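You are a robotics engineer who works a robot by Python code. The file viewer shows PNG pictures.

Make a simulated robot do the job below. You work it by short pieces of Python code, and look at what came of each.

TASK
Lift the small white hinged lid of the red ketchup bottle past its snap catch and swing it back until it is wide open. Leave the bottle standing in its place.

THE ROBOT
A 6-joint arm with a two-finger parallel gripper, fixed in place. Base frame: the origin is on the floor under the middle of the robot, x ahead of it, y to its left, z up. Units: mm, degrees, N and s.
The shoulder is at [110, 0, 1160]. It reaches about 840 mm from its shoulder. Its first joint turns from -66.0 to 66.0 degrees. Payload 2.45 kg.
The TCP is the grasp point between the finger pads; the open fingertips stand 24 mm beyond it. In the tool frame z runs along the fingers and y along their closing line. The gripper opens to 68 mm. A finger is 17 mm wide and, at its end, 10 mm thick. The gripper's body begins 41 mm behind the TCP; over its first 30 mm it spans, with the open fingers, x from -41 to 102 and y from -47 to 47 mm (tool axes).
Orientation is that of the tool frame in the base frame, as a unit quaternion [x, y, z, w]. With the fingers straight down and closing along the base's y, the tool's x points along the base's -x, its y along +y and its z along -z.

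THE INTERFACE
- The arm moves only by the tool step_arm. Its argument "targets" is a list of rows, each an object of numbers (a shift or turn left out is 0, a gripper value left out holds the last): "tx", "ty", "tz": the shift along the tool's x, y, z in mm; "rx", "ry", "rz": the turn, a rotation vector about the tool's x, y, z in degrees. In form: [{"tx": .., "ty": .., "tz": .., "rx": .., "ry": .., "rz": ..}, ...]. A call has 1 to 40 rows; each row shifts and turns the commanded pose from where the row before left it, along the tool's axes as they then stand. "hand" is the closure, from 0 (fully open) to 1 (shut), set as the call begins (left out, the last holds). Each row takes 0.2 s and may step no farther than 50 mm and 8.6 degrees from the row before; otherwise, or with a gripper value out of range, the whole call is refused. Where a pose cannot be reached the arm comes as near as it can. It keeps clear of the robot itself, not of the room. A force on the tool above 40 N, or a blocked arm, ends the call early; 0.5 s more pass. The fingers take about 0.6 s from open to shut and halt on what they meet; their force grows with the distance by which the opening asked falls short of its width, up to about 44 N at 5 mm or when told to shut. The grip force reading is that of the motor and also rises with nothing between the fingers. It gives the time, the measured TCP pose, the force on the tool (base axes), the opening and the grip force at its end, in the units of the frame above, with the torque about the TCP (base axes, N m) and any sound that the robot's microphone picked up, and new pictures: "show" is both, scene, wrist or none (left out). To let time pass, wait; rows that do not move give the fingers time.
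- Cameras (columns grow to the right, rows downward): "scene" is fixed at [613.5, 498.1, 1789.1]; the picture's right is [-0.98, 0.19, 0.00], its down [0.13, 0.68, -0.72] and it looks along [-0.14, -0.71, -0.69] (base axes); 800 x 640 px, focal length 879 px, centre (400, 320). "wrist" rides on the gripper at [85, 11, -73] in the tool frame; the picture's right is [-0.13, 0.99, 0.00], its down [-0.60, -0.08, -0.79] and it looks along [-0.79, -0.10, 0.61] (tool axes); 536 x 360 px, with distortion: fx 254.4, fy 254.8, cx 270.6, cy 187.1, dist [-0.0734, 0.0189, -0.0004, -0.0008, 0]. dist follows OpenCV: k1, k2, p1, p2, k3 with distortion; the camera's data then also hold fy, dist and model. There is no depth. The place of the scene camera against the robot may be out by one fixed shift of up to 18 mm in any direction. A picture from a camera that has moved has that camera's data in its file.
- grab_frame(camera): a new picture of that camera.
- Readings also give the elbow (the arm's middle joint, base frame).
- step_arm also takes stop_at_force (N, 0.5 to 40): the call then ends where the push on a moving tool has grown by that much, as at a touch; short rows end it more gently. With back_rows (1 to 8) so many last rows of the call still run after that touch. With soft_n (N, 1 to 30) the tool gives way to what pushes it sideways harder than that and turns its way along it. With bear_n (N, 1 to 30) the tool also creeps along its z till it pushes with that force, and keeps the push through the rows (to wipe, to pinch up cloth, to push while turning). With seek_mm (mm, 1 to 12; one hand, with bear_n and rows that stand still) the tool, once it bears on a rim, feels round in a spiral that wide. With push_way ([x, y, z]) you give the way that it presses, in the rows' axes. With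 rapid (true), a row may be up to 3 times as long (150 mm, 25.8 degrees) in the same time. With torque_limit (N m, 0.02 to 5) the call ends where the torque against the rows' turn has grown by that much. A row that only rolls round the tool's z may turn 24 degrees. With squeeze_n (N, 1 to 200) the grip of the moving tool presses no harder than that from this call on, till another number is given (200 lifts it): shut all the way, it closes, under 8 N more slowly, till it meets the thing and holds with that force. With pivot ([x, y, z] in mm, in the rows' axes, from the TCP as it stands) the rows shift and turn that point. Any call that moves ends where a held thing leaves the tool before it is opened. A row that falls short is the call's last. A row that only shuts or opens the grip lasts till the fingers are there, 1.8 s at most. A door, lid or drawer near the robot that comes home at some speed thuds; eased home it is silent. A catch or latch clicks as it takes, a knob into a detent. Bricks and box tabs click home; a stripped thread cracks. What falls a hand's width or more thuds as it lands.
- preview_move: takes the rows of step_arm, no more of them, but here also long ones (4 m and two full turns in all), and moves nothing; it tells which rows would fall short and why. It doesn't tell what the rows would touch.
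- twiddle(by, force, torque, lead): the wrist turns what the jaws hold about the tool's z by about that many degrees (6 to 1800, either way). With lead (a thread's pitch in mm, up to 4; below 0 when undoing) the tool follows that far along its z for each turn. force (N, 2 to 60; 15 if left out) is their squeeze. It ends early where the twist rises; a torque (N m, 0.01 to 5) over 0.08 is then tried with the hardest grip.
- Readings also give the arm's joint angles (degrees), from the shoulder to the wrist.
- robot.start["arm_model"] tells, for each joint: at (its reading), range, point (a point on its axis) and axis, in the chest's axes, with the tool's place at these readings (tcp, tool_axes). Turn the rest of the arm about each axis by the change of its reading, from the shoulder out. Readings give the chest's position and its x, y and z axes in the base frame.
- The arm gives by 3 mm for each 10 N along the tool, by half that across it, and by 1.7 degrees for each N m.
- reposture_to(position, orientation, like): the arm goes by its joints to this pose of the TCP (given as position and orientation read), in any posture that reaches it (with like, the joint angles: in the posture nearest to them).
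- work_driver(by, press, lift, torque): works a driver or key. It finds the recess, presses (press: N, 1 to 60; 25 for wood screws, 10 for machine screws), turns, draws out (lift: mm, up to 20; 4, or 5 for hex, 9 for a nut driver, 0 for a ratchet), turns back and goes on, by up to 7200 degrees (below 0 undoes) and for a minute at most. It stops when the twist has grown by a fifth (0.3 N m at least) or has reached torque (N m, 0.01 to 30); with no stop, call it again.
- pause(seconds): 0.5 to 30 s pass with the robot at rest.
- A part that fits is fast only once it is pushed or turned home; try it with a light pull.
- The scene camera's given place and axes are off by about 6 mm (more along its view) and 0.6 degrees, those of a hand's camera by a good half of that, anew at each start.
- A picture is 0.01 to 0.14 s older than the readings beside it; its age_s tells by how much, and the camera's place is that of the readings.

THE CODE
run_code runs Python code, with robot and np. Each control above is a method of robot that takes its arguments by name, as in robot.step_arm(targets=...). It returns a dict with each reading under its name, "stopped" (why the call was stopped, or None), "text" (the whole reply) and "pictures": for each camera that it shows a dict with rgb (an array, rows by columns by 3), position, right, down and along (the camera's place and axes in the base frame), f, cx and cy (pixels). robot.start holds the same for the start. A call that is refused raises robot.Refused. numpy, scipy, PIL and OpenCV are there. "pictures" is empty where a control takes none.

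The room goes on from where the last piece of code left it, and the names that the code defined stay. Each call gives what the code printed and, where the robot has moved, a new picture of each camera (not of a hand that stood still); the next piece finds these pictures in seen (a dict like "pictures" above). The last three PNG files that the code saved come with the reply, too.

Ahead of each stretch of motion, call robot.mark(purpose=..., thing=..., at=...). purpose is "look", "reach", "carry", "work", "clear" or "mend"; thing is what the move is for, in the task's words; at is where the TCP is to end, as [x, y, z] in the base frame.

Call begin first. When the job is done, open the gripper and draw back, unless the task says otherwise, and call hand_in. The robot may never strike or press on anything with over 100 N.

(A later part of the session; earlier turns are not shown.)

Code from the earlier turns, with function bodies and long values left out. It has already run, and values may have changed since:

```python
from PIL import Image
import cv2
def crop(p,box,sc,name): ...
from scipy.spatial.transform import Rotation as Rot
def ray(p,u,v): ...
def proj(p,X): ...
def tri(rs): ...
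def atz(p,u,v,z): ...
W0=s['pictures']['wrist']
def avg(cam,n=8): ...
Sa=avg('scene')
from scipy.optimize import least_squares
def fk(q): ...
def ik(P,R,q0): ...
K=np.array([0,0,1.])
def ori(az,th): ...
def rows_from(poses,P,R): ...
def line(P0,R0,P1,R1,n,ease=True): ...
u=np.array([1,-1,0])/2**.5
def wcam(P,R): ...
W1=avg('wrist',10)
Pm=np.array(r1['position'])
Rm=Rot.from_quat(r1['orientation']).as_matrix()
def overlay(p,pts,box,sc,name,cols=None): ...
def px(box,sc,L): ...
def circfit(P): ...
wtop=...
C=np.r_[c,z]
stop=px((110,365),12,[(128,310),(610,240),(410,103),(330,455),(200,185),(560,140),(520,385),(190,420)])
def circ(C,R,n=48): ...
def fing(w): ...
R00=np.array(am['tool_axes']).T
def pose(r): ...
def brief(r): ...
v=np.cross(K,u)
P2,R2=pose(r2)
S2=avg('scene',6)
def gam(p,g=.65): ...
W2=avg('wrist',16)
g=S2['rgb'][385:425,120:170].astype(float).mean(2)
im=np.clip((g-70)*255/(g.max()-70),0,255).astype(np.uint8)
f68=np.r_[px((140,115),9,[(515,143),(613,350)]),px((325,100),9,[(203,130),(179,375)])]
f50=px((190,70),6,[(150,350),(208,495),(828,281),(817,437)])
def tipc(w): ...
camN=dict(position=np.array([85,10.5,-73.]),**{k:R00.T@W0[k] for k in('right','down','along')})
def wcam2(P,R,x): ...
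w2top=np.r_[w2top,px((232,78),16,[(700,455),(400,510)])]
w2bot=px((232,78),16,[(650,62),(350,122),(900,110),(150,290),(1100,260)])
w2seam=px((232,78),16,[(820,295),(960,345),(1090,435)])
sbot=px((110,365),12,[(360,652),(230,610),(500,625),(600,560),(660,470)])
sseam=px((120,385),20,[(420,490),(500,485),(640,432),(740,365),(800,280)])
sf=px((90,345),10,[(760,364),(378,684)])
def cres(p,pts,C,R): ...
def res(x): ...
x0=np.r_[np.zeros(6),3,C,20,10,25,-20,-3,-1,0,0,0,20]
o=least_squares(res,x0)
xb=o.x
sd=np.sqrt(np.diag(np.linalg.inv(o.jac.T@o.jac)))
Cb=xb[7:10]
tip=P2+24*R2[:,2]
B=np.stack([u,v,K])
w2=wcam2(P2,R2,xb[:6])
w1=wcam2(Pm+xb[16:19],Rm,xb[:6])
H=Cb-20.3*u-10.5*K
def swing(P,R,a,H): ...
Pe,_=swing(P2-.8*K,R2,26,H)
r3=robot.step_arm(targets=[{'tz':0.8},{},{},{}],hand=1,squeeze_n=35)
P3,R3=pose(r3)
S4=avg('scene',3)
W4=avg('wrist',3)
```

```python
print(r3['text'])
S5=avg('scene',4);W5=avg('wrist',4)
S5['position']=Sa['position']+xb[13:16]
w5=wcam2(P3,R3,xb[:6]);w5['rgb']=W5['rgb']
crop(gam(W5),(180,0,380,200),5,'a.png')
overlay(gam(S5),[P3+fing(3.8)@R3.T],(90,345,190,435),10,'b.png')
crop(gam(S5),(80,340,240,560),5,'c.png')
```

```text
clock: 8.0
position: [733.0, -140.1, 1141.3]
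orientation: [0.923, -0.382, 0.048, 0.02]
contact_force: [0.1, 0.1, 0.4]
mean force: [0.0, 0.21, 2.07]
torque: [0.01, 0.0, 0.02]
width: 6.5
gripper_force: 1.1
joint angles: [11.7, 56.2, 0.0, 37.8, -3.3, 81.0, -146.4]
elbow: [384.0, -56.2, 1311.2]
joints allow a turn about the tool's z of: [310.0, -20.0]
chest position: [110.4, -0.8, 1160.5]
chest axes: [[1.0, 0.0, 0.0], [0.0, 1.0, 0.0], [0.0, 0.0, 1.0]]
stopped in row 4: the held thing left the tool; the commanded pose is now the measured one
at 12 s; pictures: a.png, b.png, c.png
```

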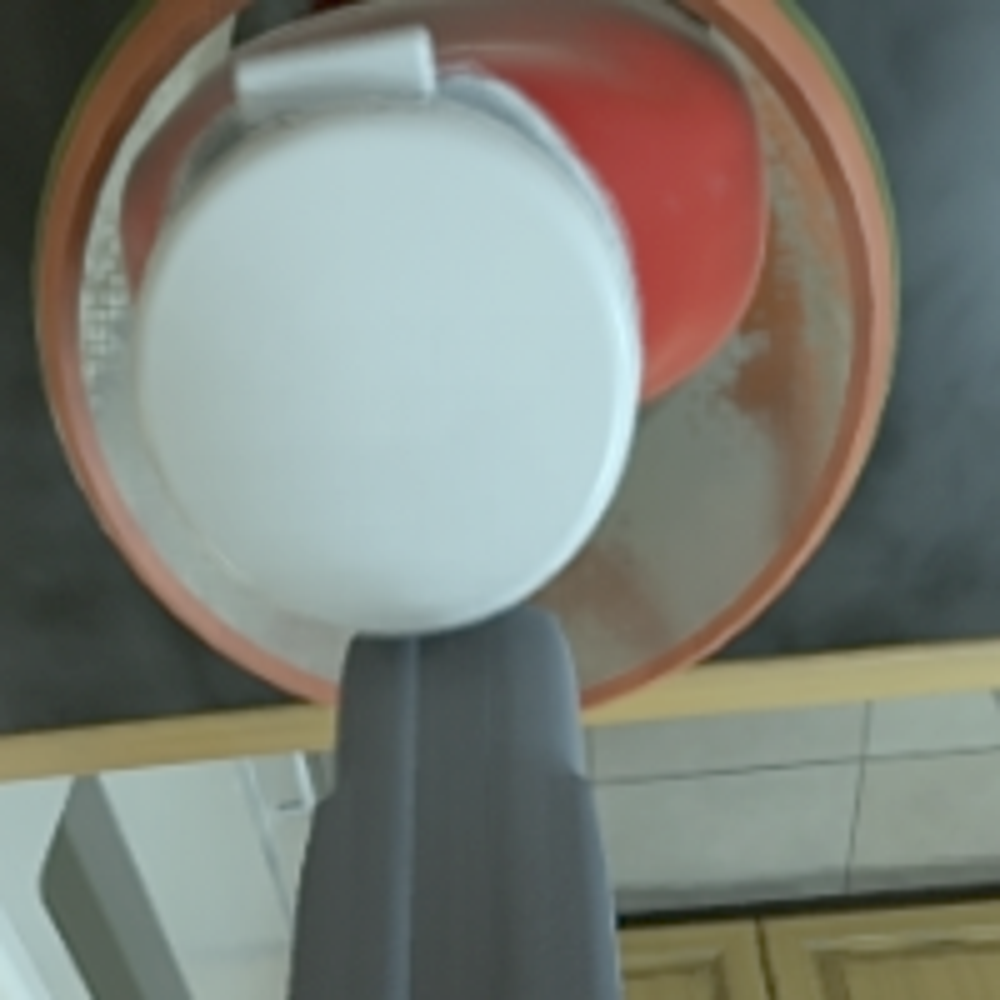

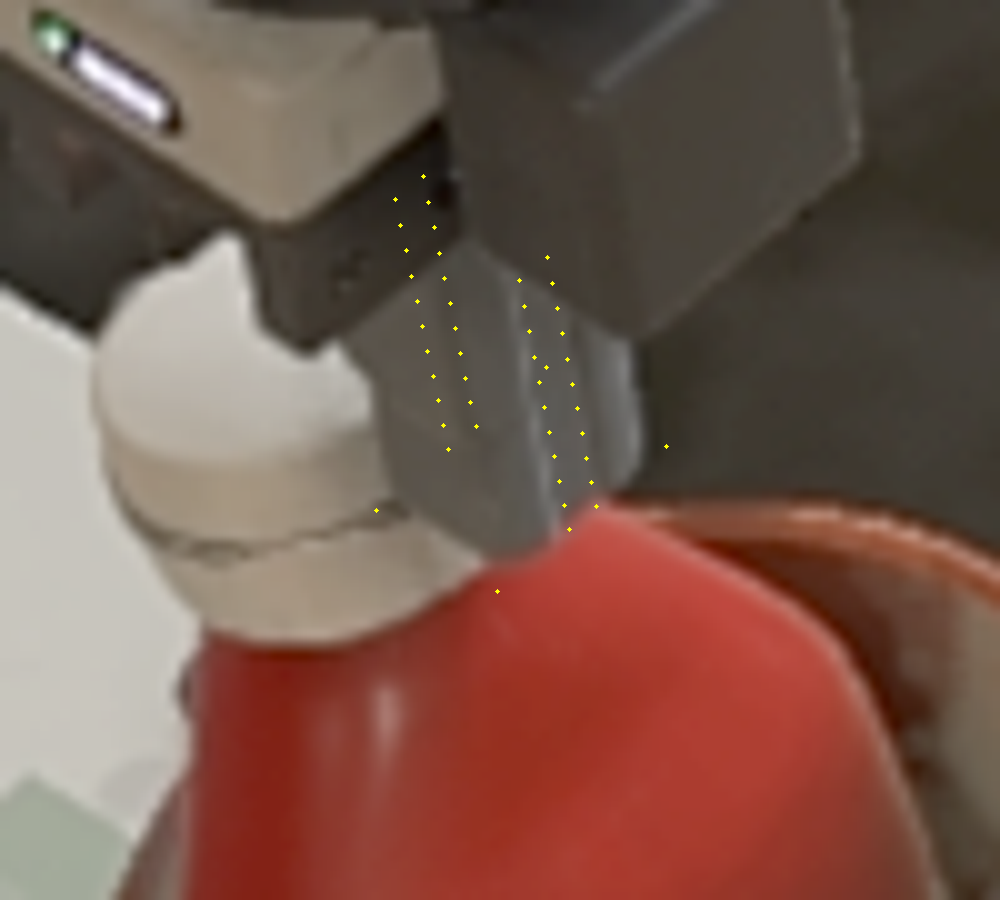

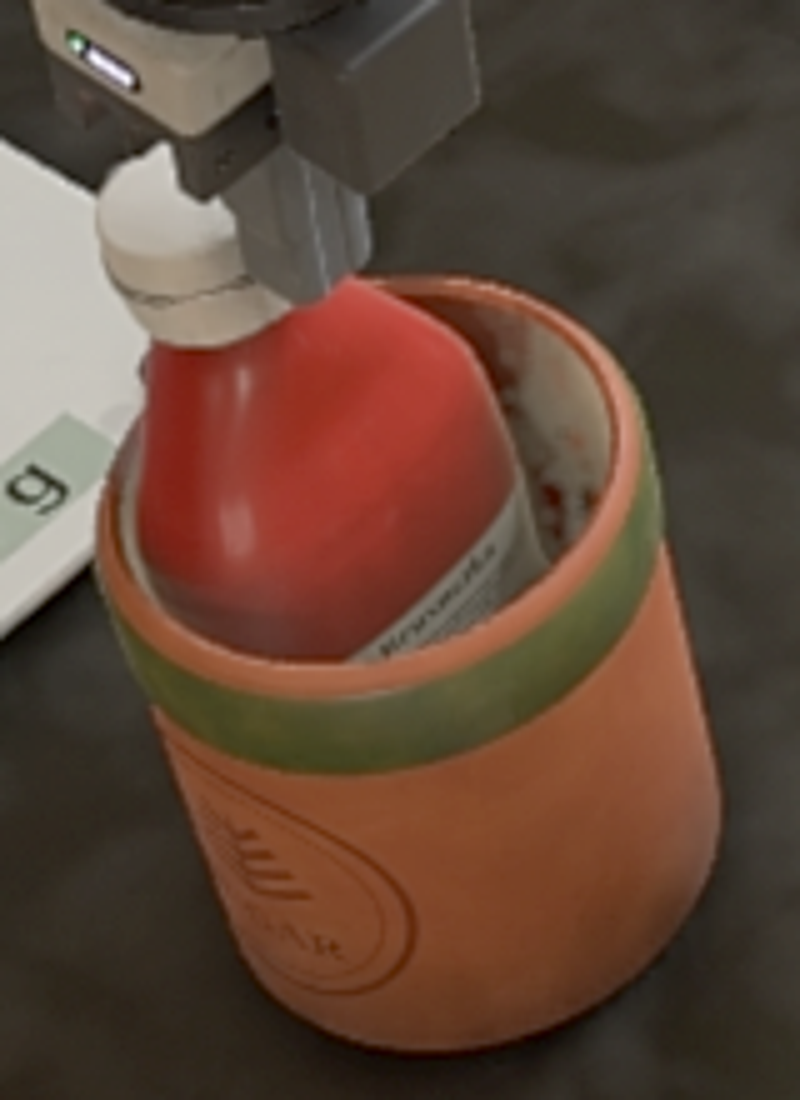

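```python
S6=avg('scene',1);W6=avg('wrist',1)
S6['position']=Sa['position']+xb[13:16]
w6=wcam2(P3,R3,xb[:6]);w6['rgb']=W6['rgb']
crop(gam(W6),(170,0,370,160),6,'a.png')
crop(gam(S6),(90,355,170,425),12,'b.png')
```

```text
at 16 s; pictures: a.png, b.png
```

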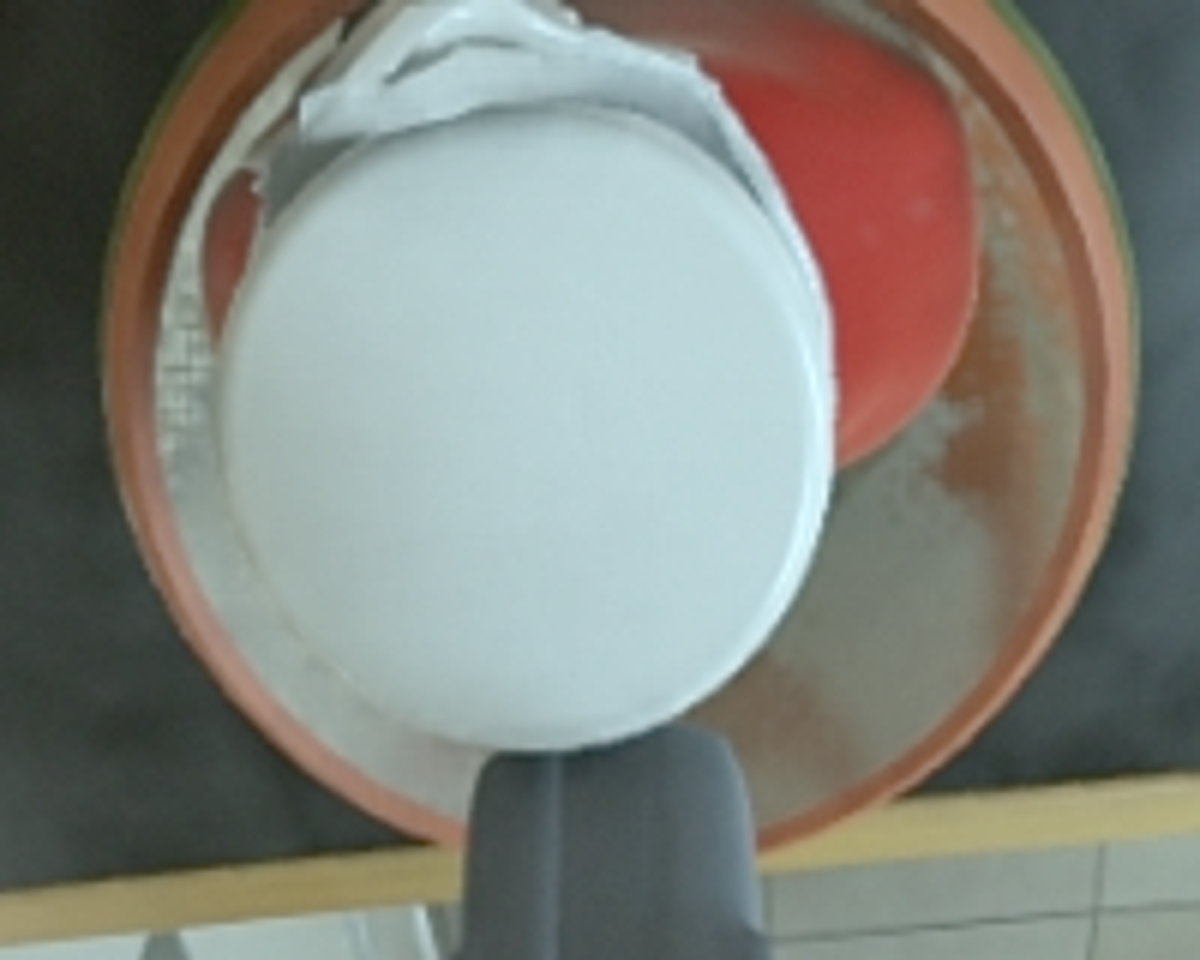

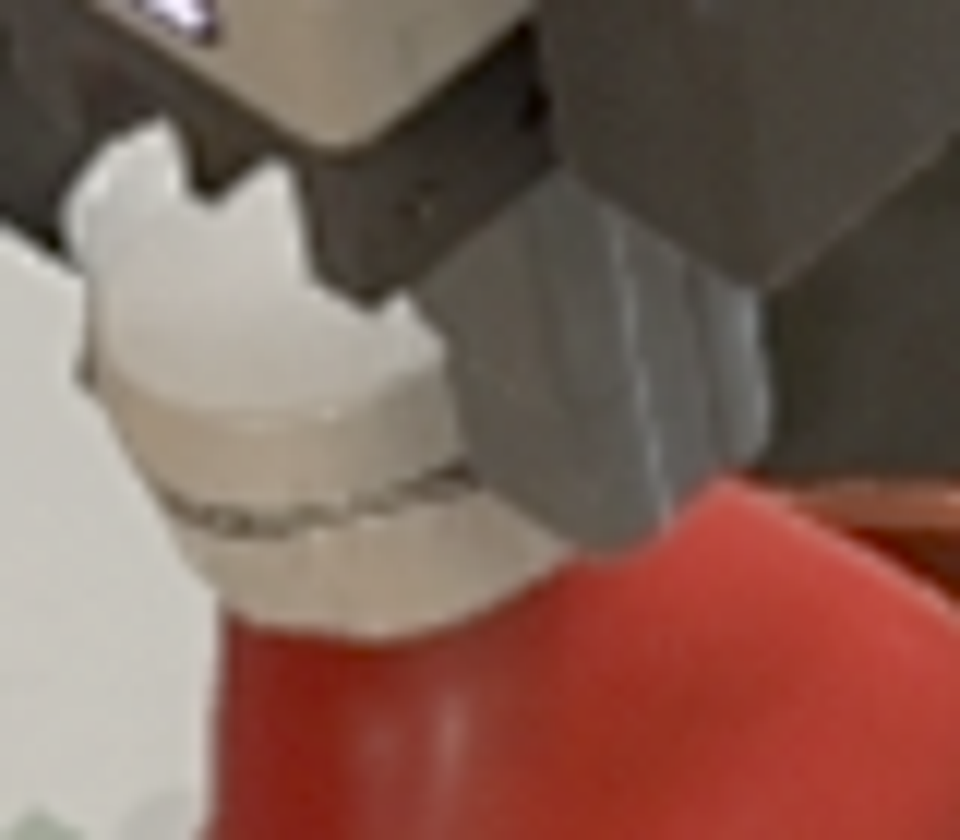

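```python
import time
Ws=[];Ss=[]
for i in range(4):
    Ws.append(avg('wrist',1));Ss.append(avg('scene',1))
def sheet(L,box,sc,name,nc=2):
    ims=[np.array(Image.fromarray(gam(p,.8)['rgb']).crop(box).resize((int((box[2]-box[0])*sc),int((box[3]-box[1])*sc)),Image.BICUBIC)) for p in L]
    Image.fromarray(np.vstack([np.hstack(ims[i:i+nc]) for i in range(0,len(ims),nc)])).save(name)
sheet(Ws,(180,0,340,140),4,'a.png');sheet(Ss,(85,350,175,425),7,'b.png')
```

```text
at 19 s; pictures: a.png, b.png
```

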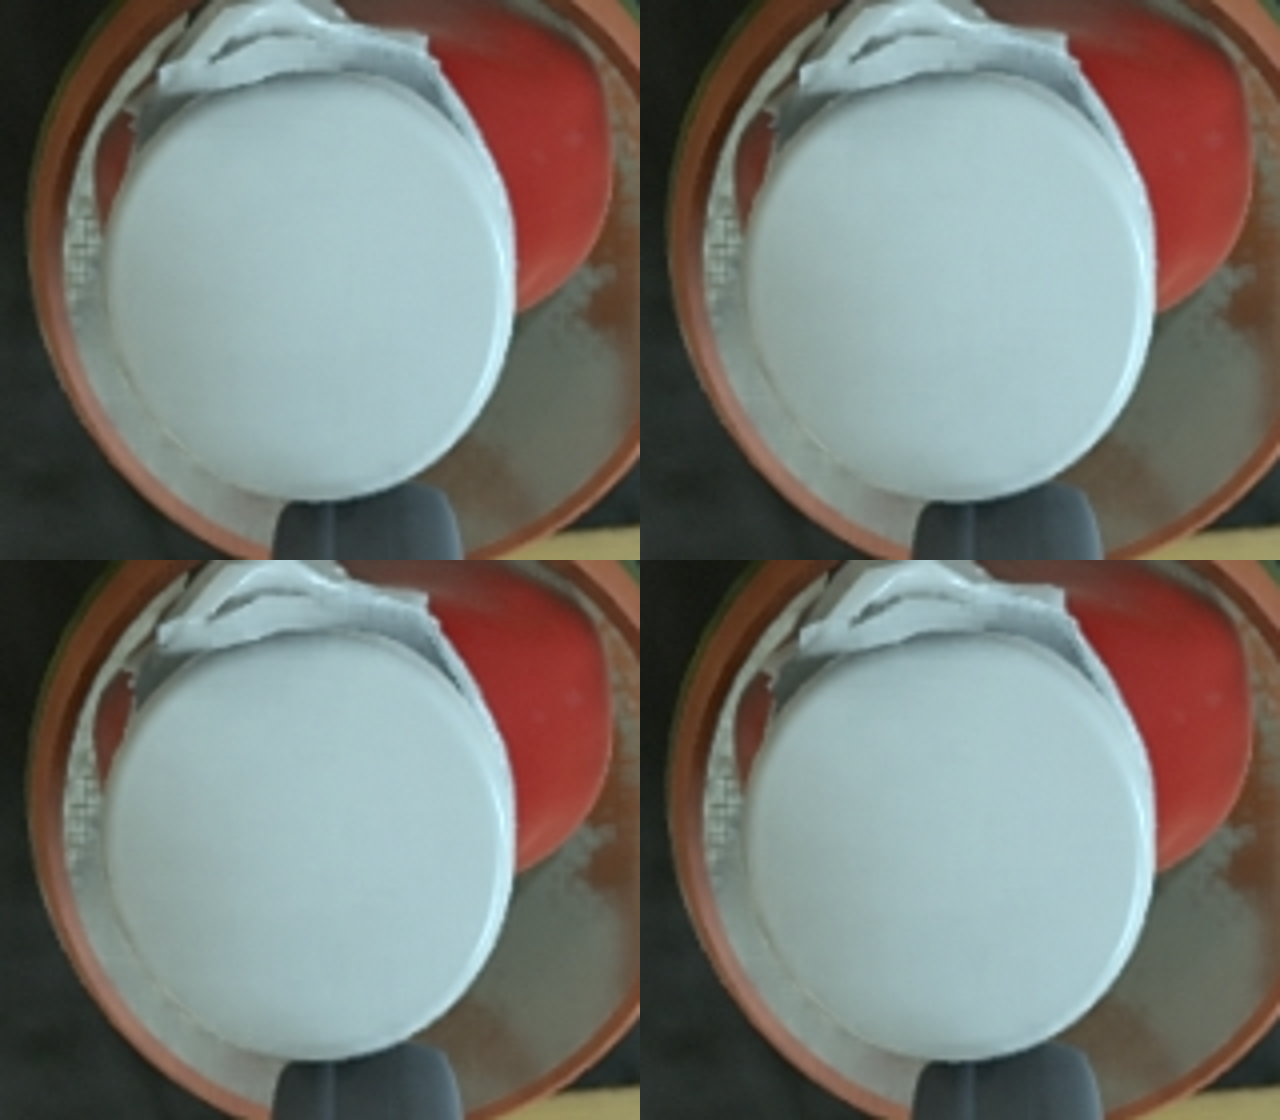

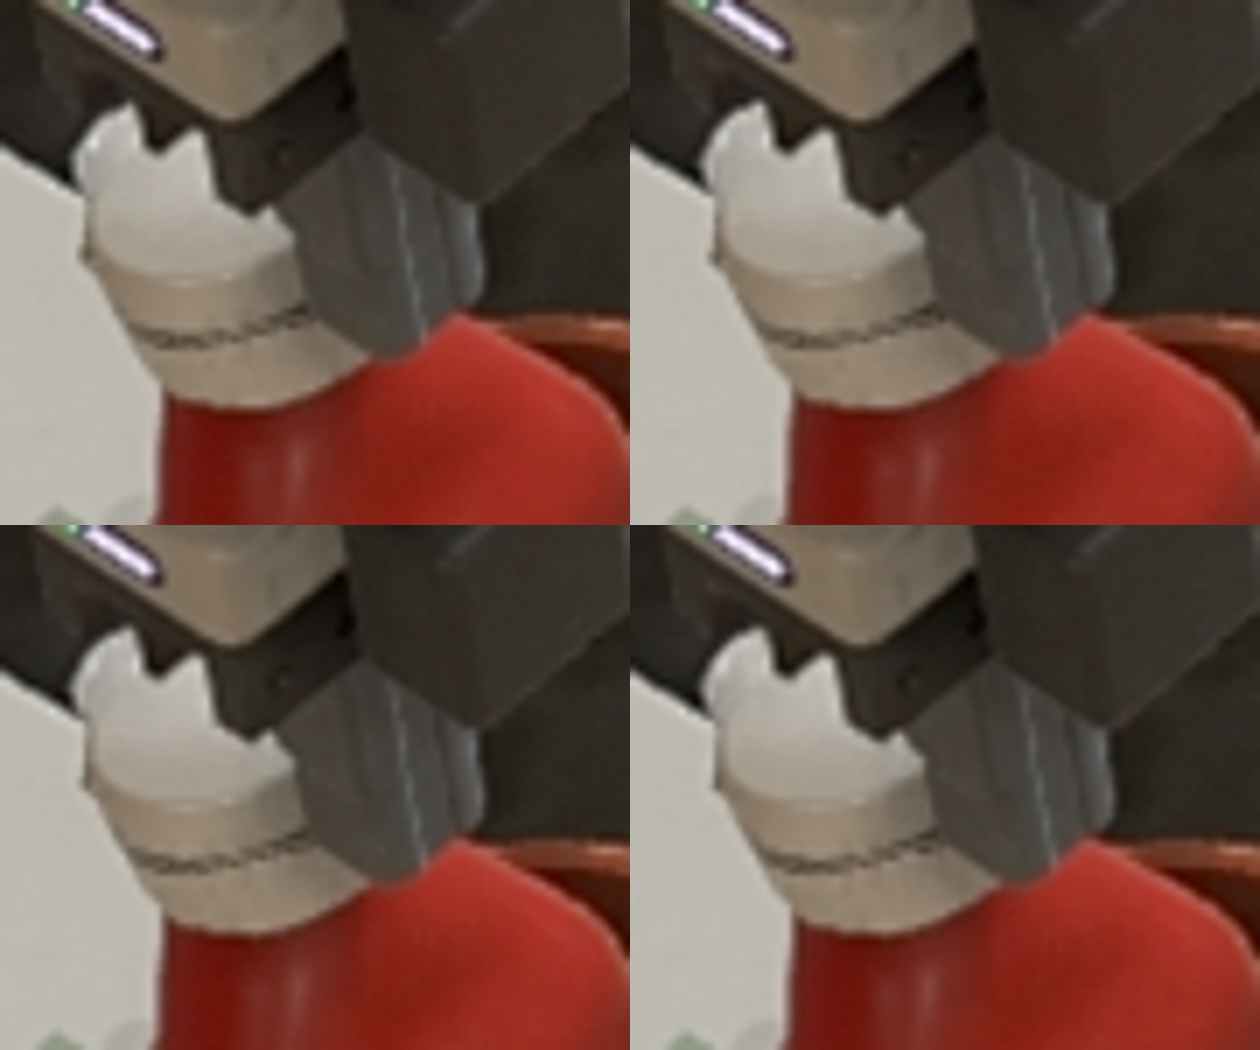

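```python
g1=robot.grab_frame(camera='wrist');print(g1['text'],g1['taken'])
W7=g1['pictures']['wrist'];S7=avg('scene',1)
crop(W7,(190,0,320,70),10,'a.png')
crop(gam(S7,.8),(80,340,240,560),5,'b.png')
crop(W7,(0,0,536,360),2,'c.png')
print(np.abs(W7['rgb'].astype(float)-Ws[0]['rgb'])[0:40,210:300].mean(),np.abs(W6['rgb'].astype(float)-Ws[0]['rgb'])[0:40,210:300].mean(),np.abs(Ws[3]['rgb'].astype(float)-Ws[0]['rgb'])[0:40,210:300].mean())
```

```text
taken 
7.23 9.32148148148148 4.160185185185185
at 23 s; pictures: a.png, b.png, c.png
```

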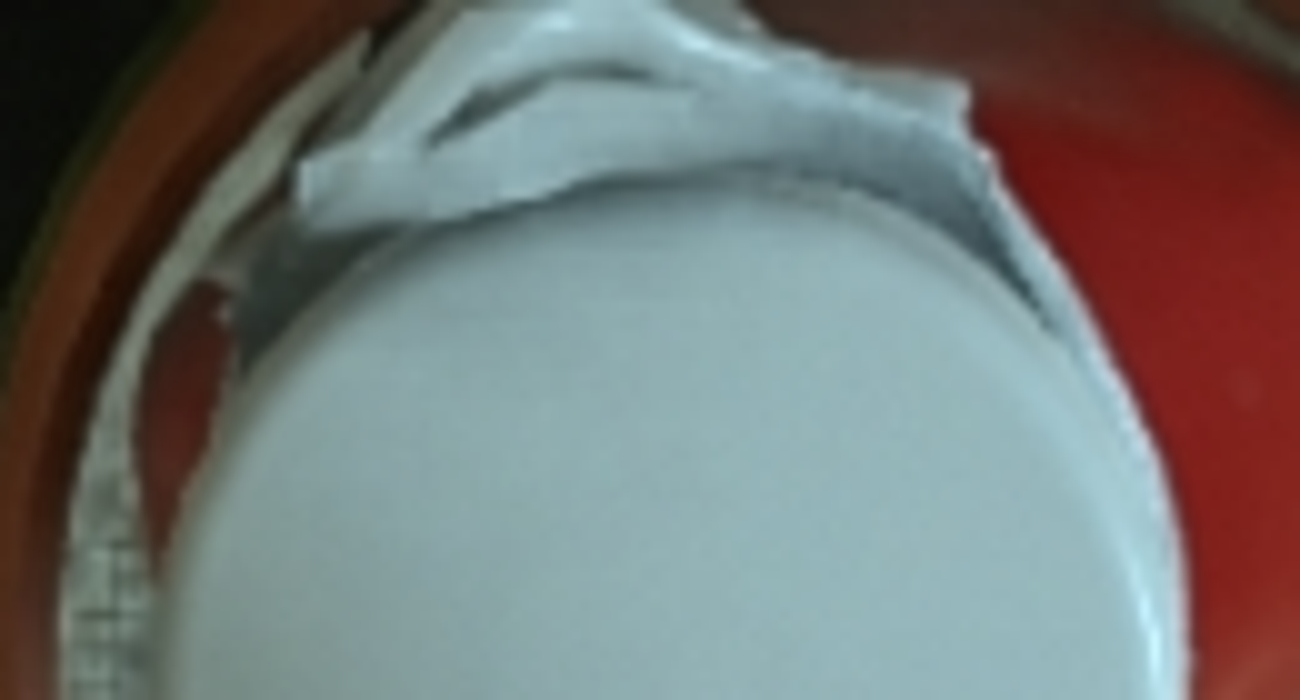

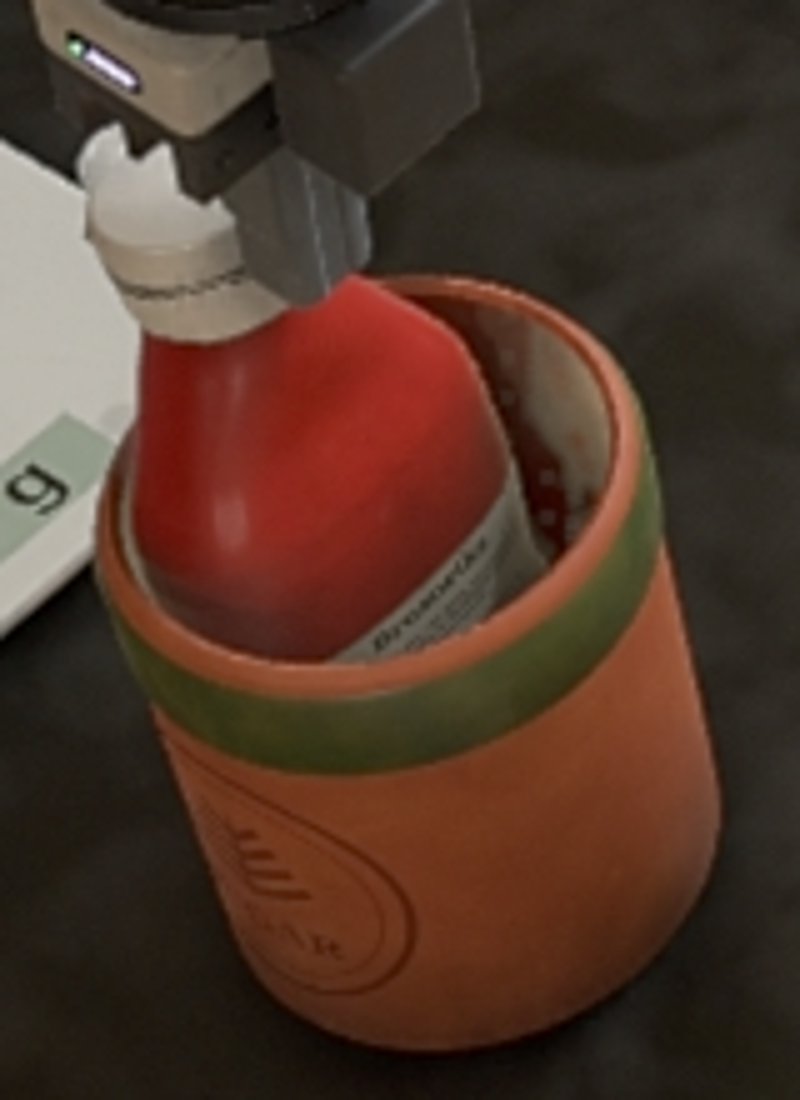

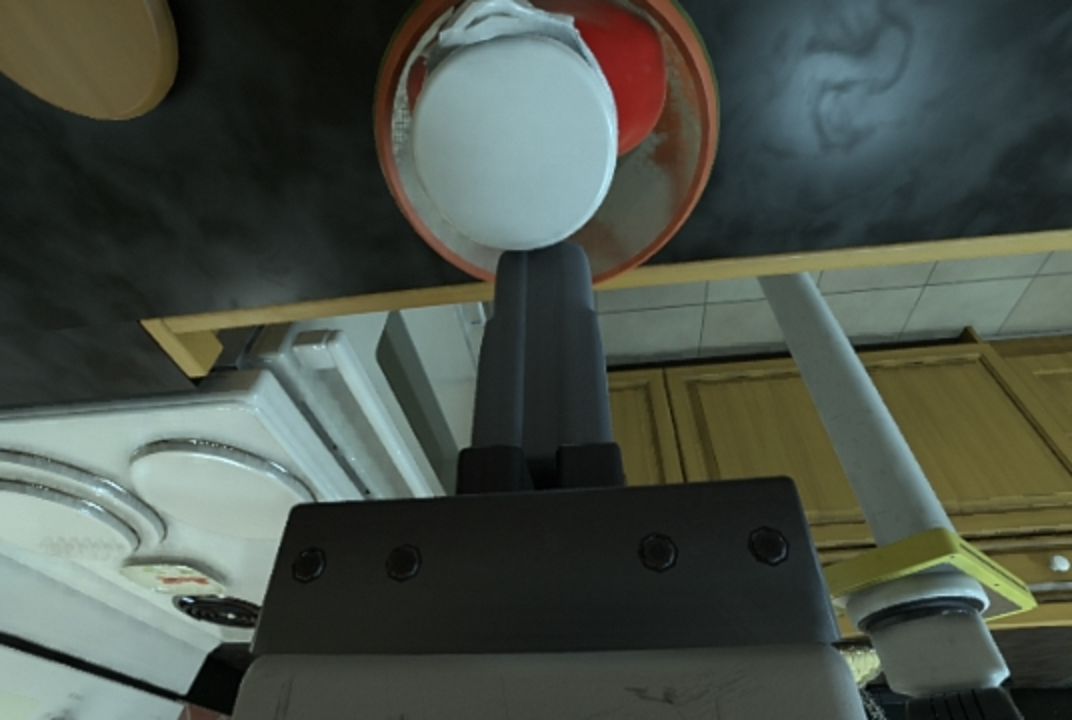

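```python
def dif(a,b):
    A=cv2.GaussianBlur(a['rgb'].astype(np.float32),(0,0),1);Bb=cv2.GaussianBlur(b['rgb'].astype(np.float32),(0,0),1)
    return np.clip(np.abs(A-Bb)*6,0,255).astype(np.uint8)
Image.fromarray(np.vstack([np.hstack([dif(W4,W5),dif(W5,W6)]),np.hstack([dif(W6,Ws[0]),dif(Ws[0],W7)])])).save('a.png')
W8=avg('wrist',1);S8=avg('scene',1)
sheet([W4,W5,W6,Ws[0],W7,W8],(180,0,340,140),3,'b.png',3)
sheet([S4,S5,S6,Ss[0],S7,S8],(85,350,215,480),3.6,'c.png',3)
```

```text
at 26 s; pictures: a.png, b.png, c.png
```

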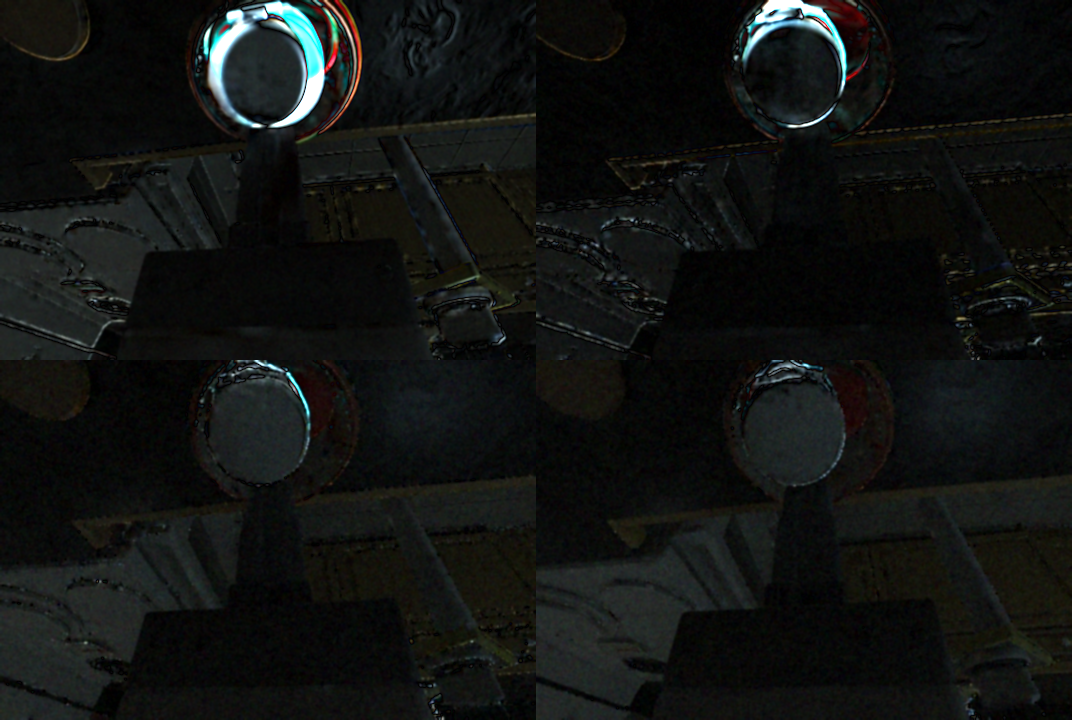

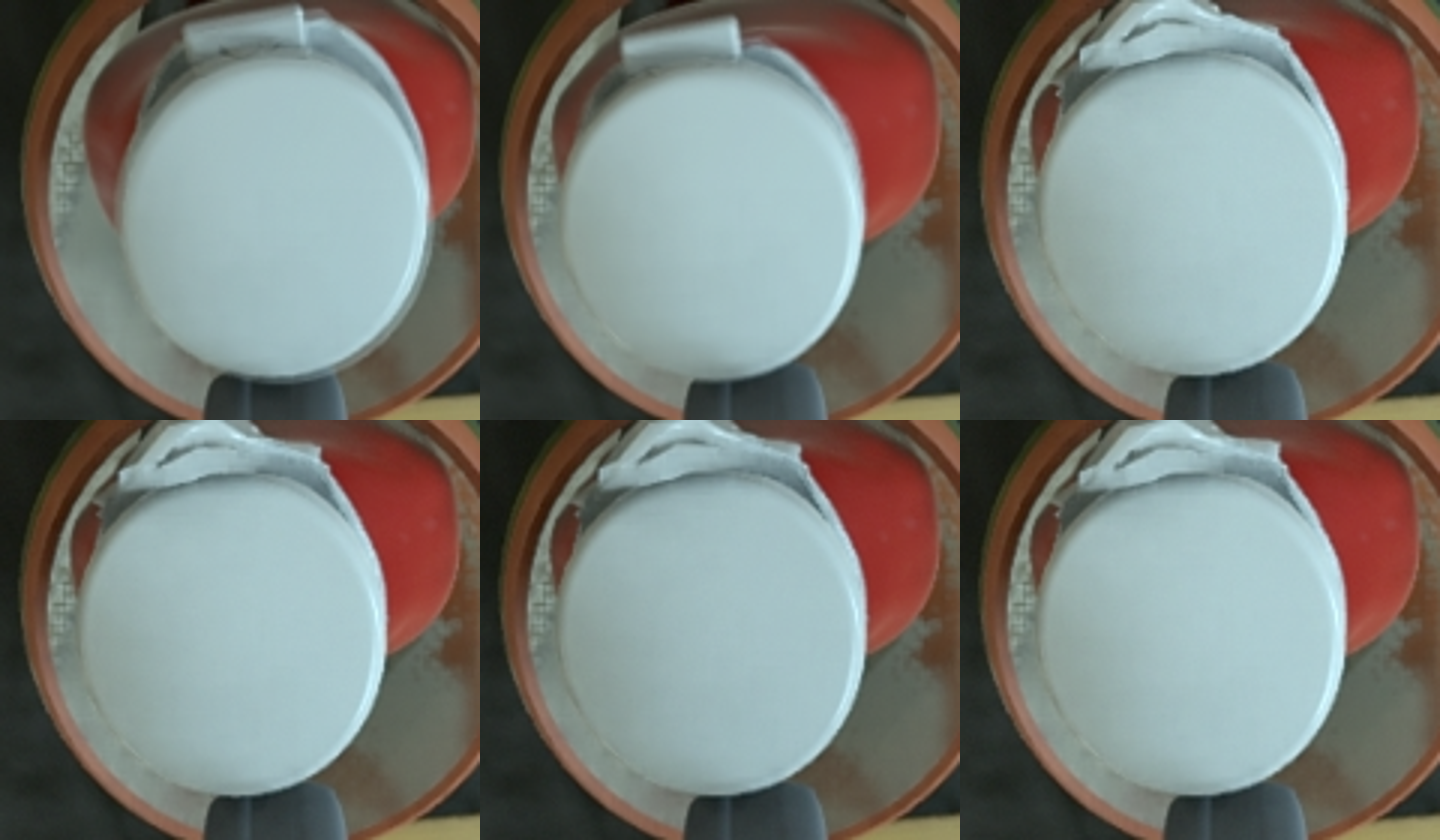

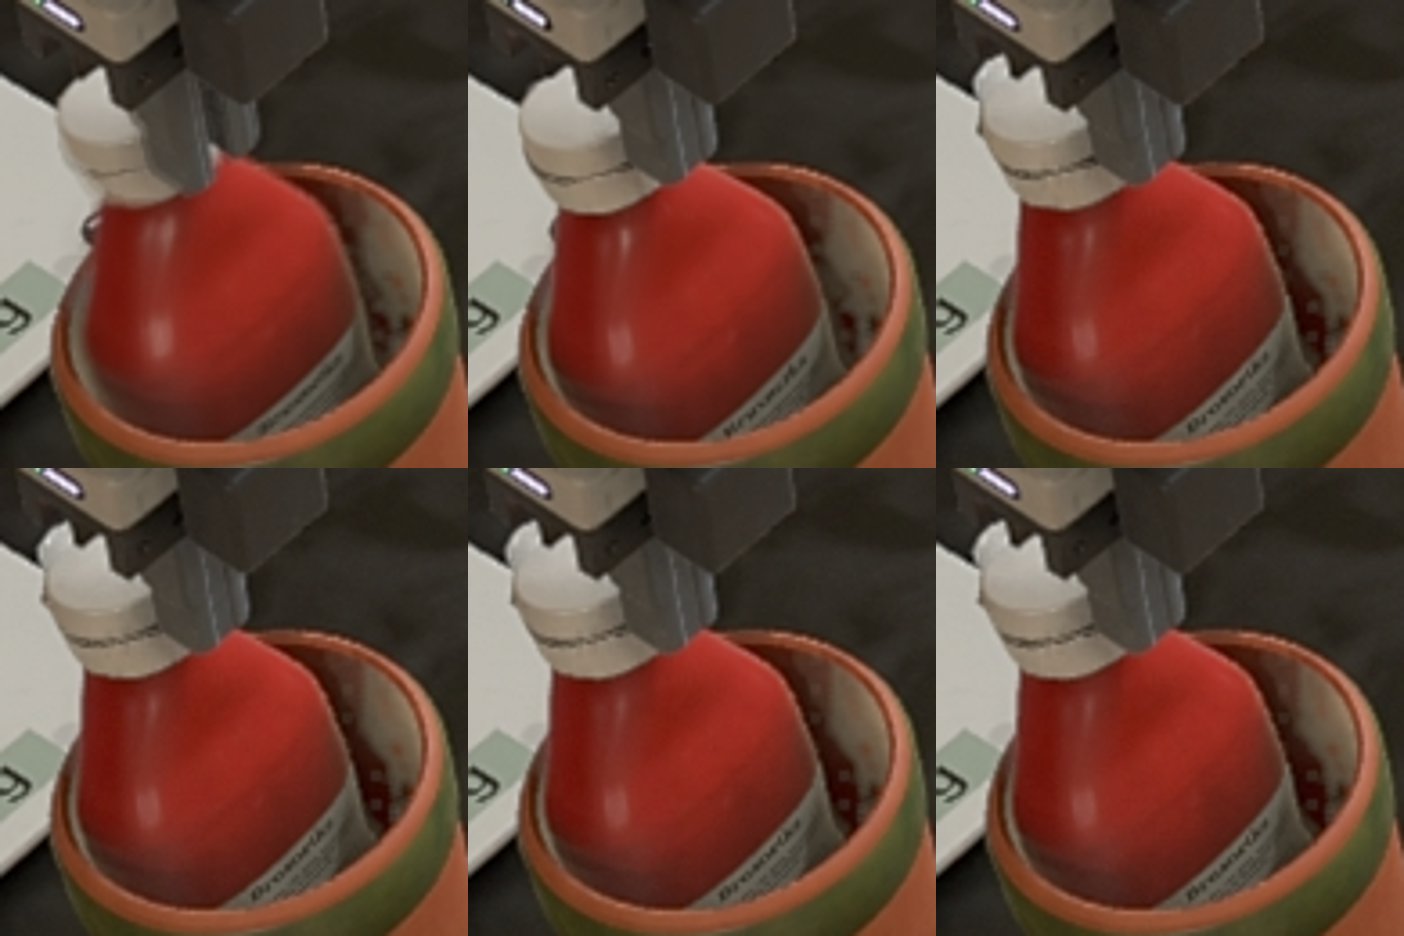

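```python
P1=P3-36*u
robot.mark(purpose='mend',thing='red ketchup bottle',at=[float(x) for x in P1.round()])
r5=robot.step_arm(targets=rows_from(line(P3,R3,P1,R3,9),P3,R3))
print(r5['text'])
P5,R5=pose(r5)
time.sleep(2)
W9=avg('wrist',1);S9=avg('scene',1)
crop(gam(W9,.8),(180,0,370,170),6,'a.png')
crop(gam(S9,.8),(80,340,240,560),5,'b.png')
```

```text
clock: 28.2
position: [708.1, -114.1, 1140.8]
orientation: [0.923, -0.382, 0.048, 0.02]
contact_force: [-0.2, 0.0, 0.0]
torque: [0.0, -0.02, 0.03]
width: 0.0
gripper_force: 6.2
joint angles: [9.8, 47.1, 0.0, 54.0, -3.6, 74.0, -144.0]
elbow: [358.7, -43.6, 1354.0]
joints allow a turn about the tool's z of: [310.0, -20.0]
chest position: [110.4, -0.8, 1160.5]
chest axes: [[1.0, 0.0, 0.0], [0.0, 1.0, 0.0], [0.0, 0.0, 1.0]]
at 28 s; pictures: scene, wrist, a.png, b.png
```

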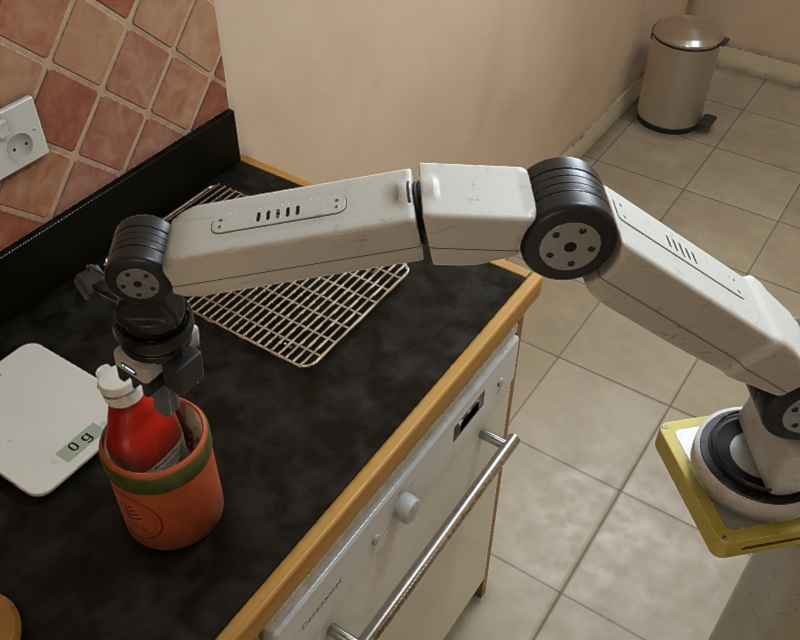

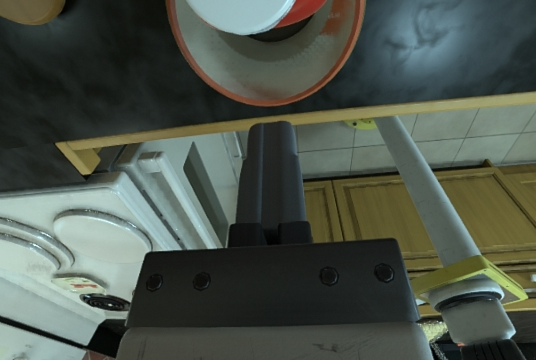

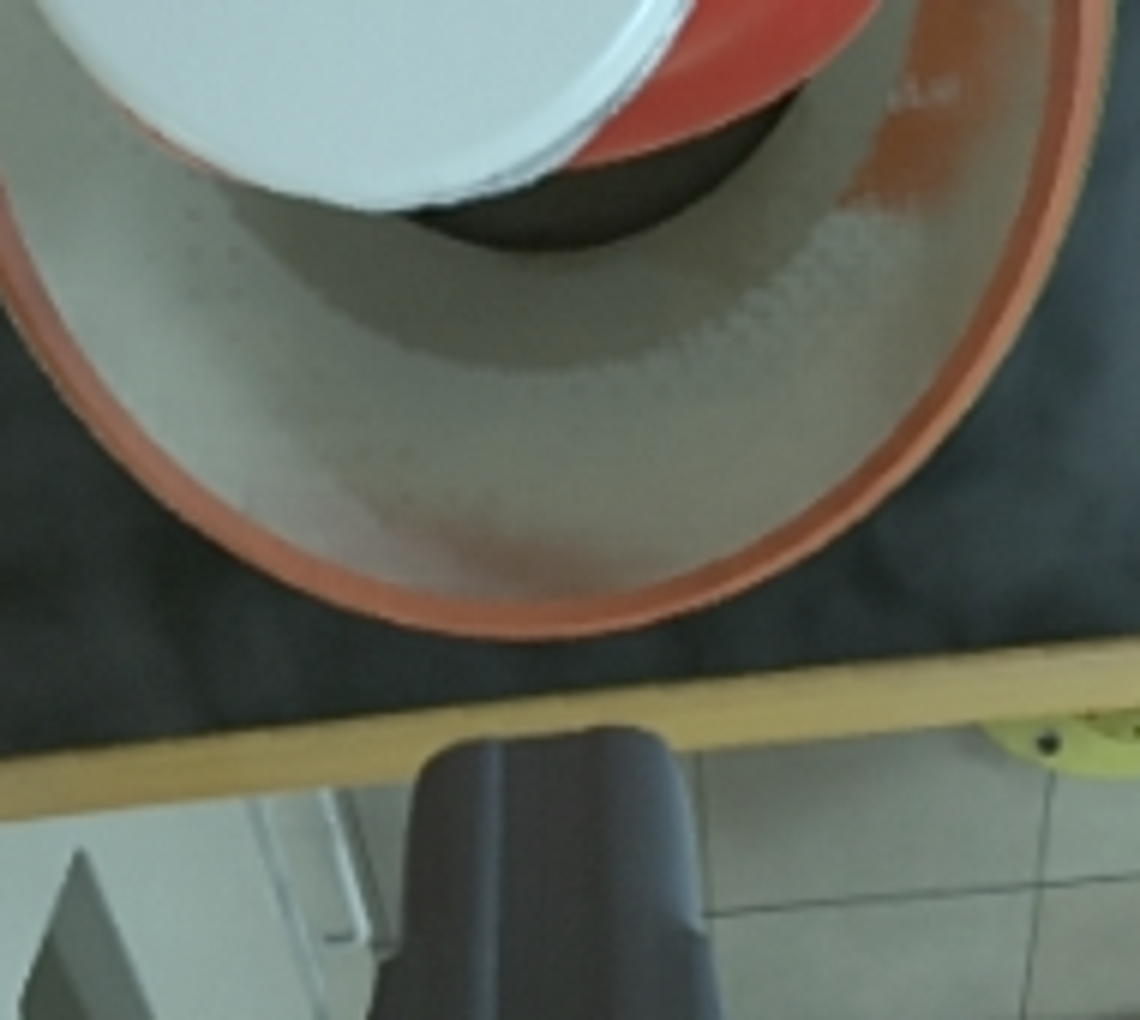

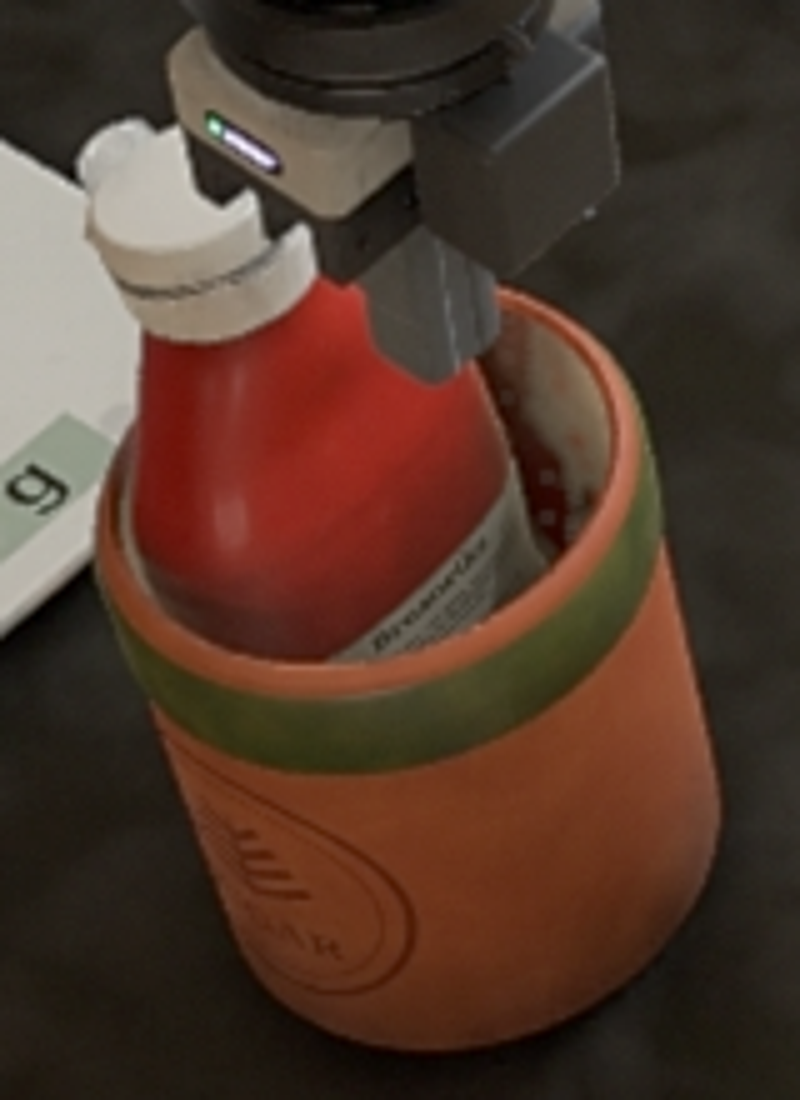

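```python
S9=avg('scene',6);W9=avg('wrist',4)
S9['position']=Sa['position']+xb[13:16]
crop(S9,(88,355,158,425),14,'a.png')
sheet([Sa,S9],(85,350,225,500),5,'b.png')
```

```text
at 28 s; pictures: a.png, b.png
```

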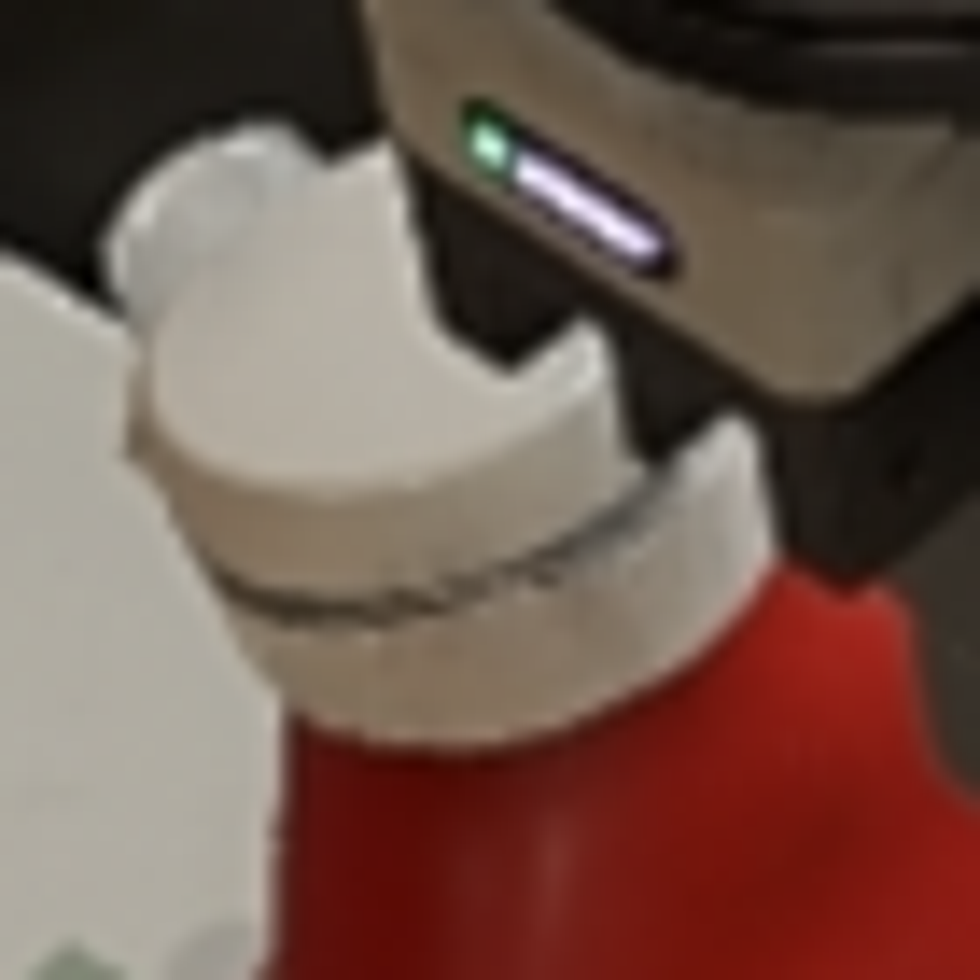

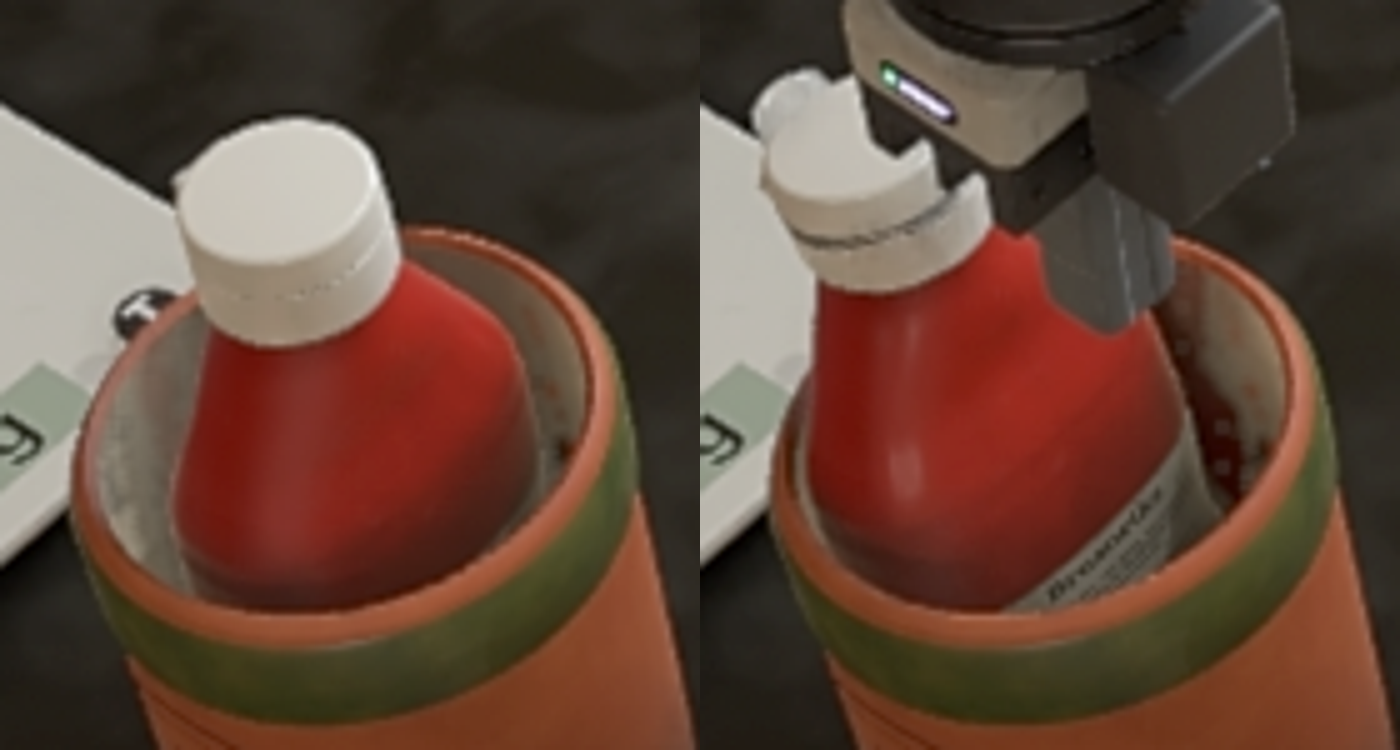

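```python
w7=wcam2(P3,R3,xb[:6]);w7['rgb']=W7['rgb'];w9=wcam2(P5,R5,xb[:6]);w9['rgb']=W9['rgb']
p7=px((170,0),6,[(222,430),(540,750),(690,715),(800,585),(822,430),(760,215),(560,105),(350,160),(250,280),(290,630),(400,720)])
p9=px((180,0),6,[(40,0),(130,115),(260,185),(390,212),(520,180),(620,90),(680,0)])
ps=px((88,355),14,[(150,370),(190,460),(320,500),(460,475),(580,400),(380,150)])
psb=px((88,355),14,[(310,720),(440,750),(600,715),(720,645),(778,550)])
def nrm(a,b): n=K+a*u+b*v;return n/np.linalg.norm(n)
def cres3(p,pts,C,n,R):
    o=[]
    for q in pts:
        a,d=ray(p,*q);X=a+d*((C-a)@n)/(d@n);o.append(np.linalg.norm(X-C)-R)
    return np.array(o)
def res(x):
    n=nrm(*x[3:5]);return np.r_[cres3(w7,p7,x[:3],n,20),cres3(w9,p9,x[:3],n,20)*.5,cres3(S9,ps,x[:3],n,20),cres3(S9,psb,x[:3]-25.4*n,n,20)]
o=least_squares(res,np.r_[Cb+30*u,.14,0]);print(B@(o.x[:3]-Cb),np.degrees(np.arctan(o.x[3:])),o.fun.round(1))
Cn=o.x[:3];nn=nrm(*o.x[3:5])
def circ3(C,n,R,m=48):
    a=np.linspace(0,2*np.pi,m,endpoint=False);e1=np.cross(v,n);e1/=np.linalg.norm(e1);e2=np.cross(n,e1)
    return C+R*(np.outer(np.cos(a),e1)+np.outer(np.sin(a),e2))
cs=[circ3(Cn-h*nn,nn,20) for h in(0,10.7,25.4)]
overlay(S9,cs,(88,355,158,425),14,'a.png');overlay(w7,cs,(170,0,370,160),6,'b.png')
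```

```text
[32.51502359  1.47003055 -2.32273243] [9.16215299 0.67421589] [ 0.   0.1  0.7  0.2 -0.4  0.9  0.7  0.3  0.2  0.4  0.4  0.2  0.2 -0.2 -0.1 -0.1 -0.4 -0.5 -0.1 -0.6 -0.2  0.3 -0.6  0.8  0.2  0.2  0.6  1.2 -0.1]
at 28 s; pictures: a.png, b.png
```

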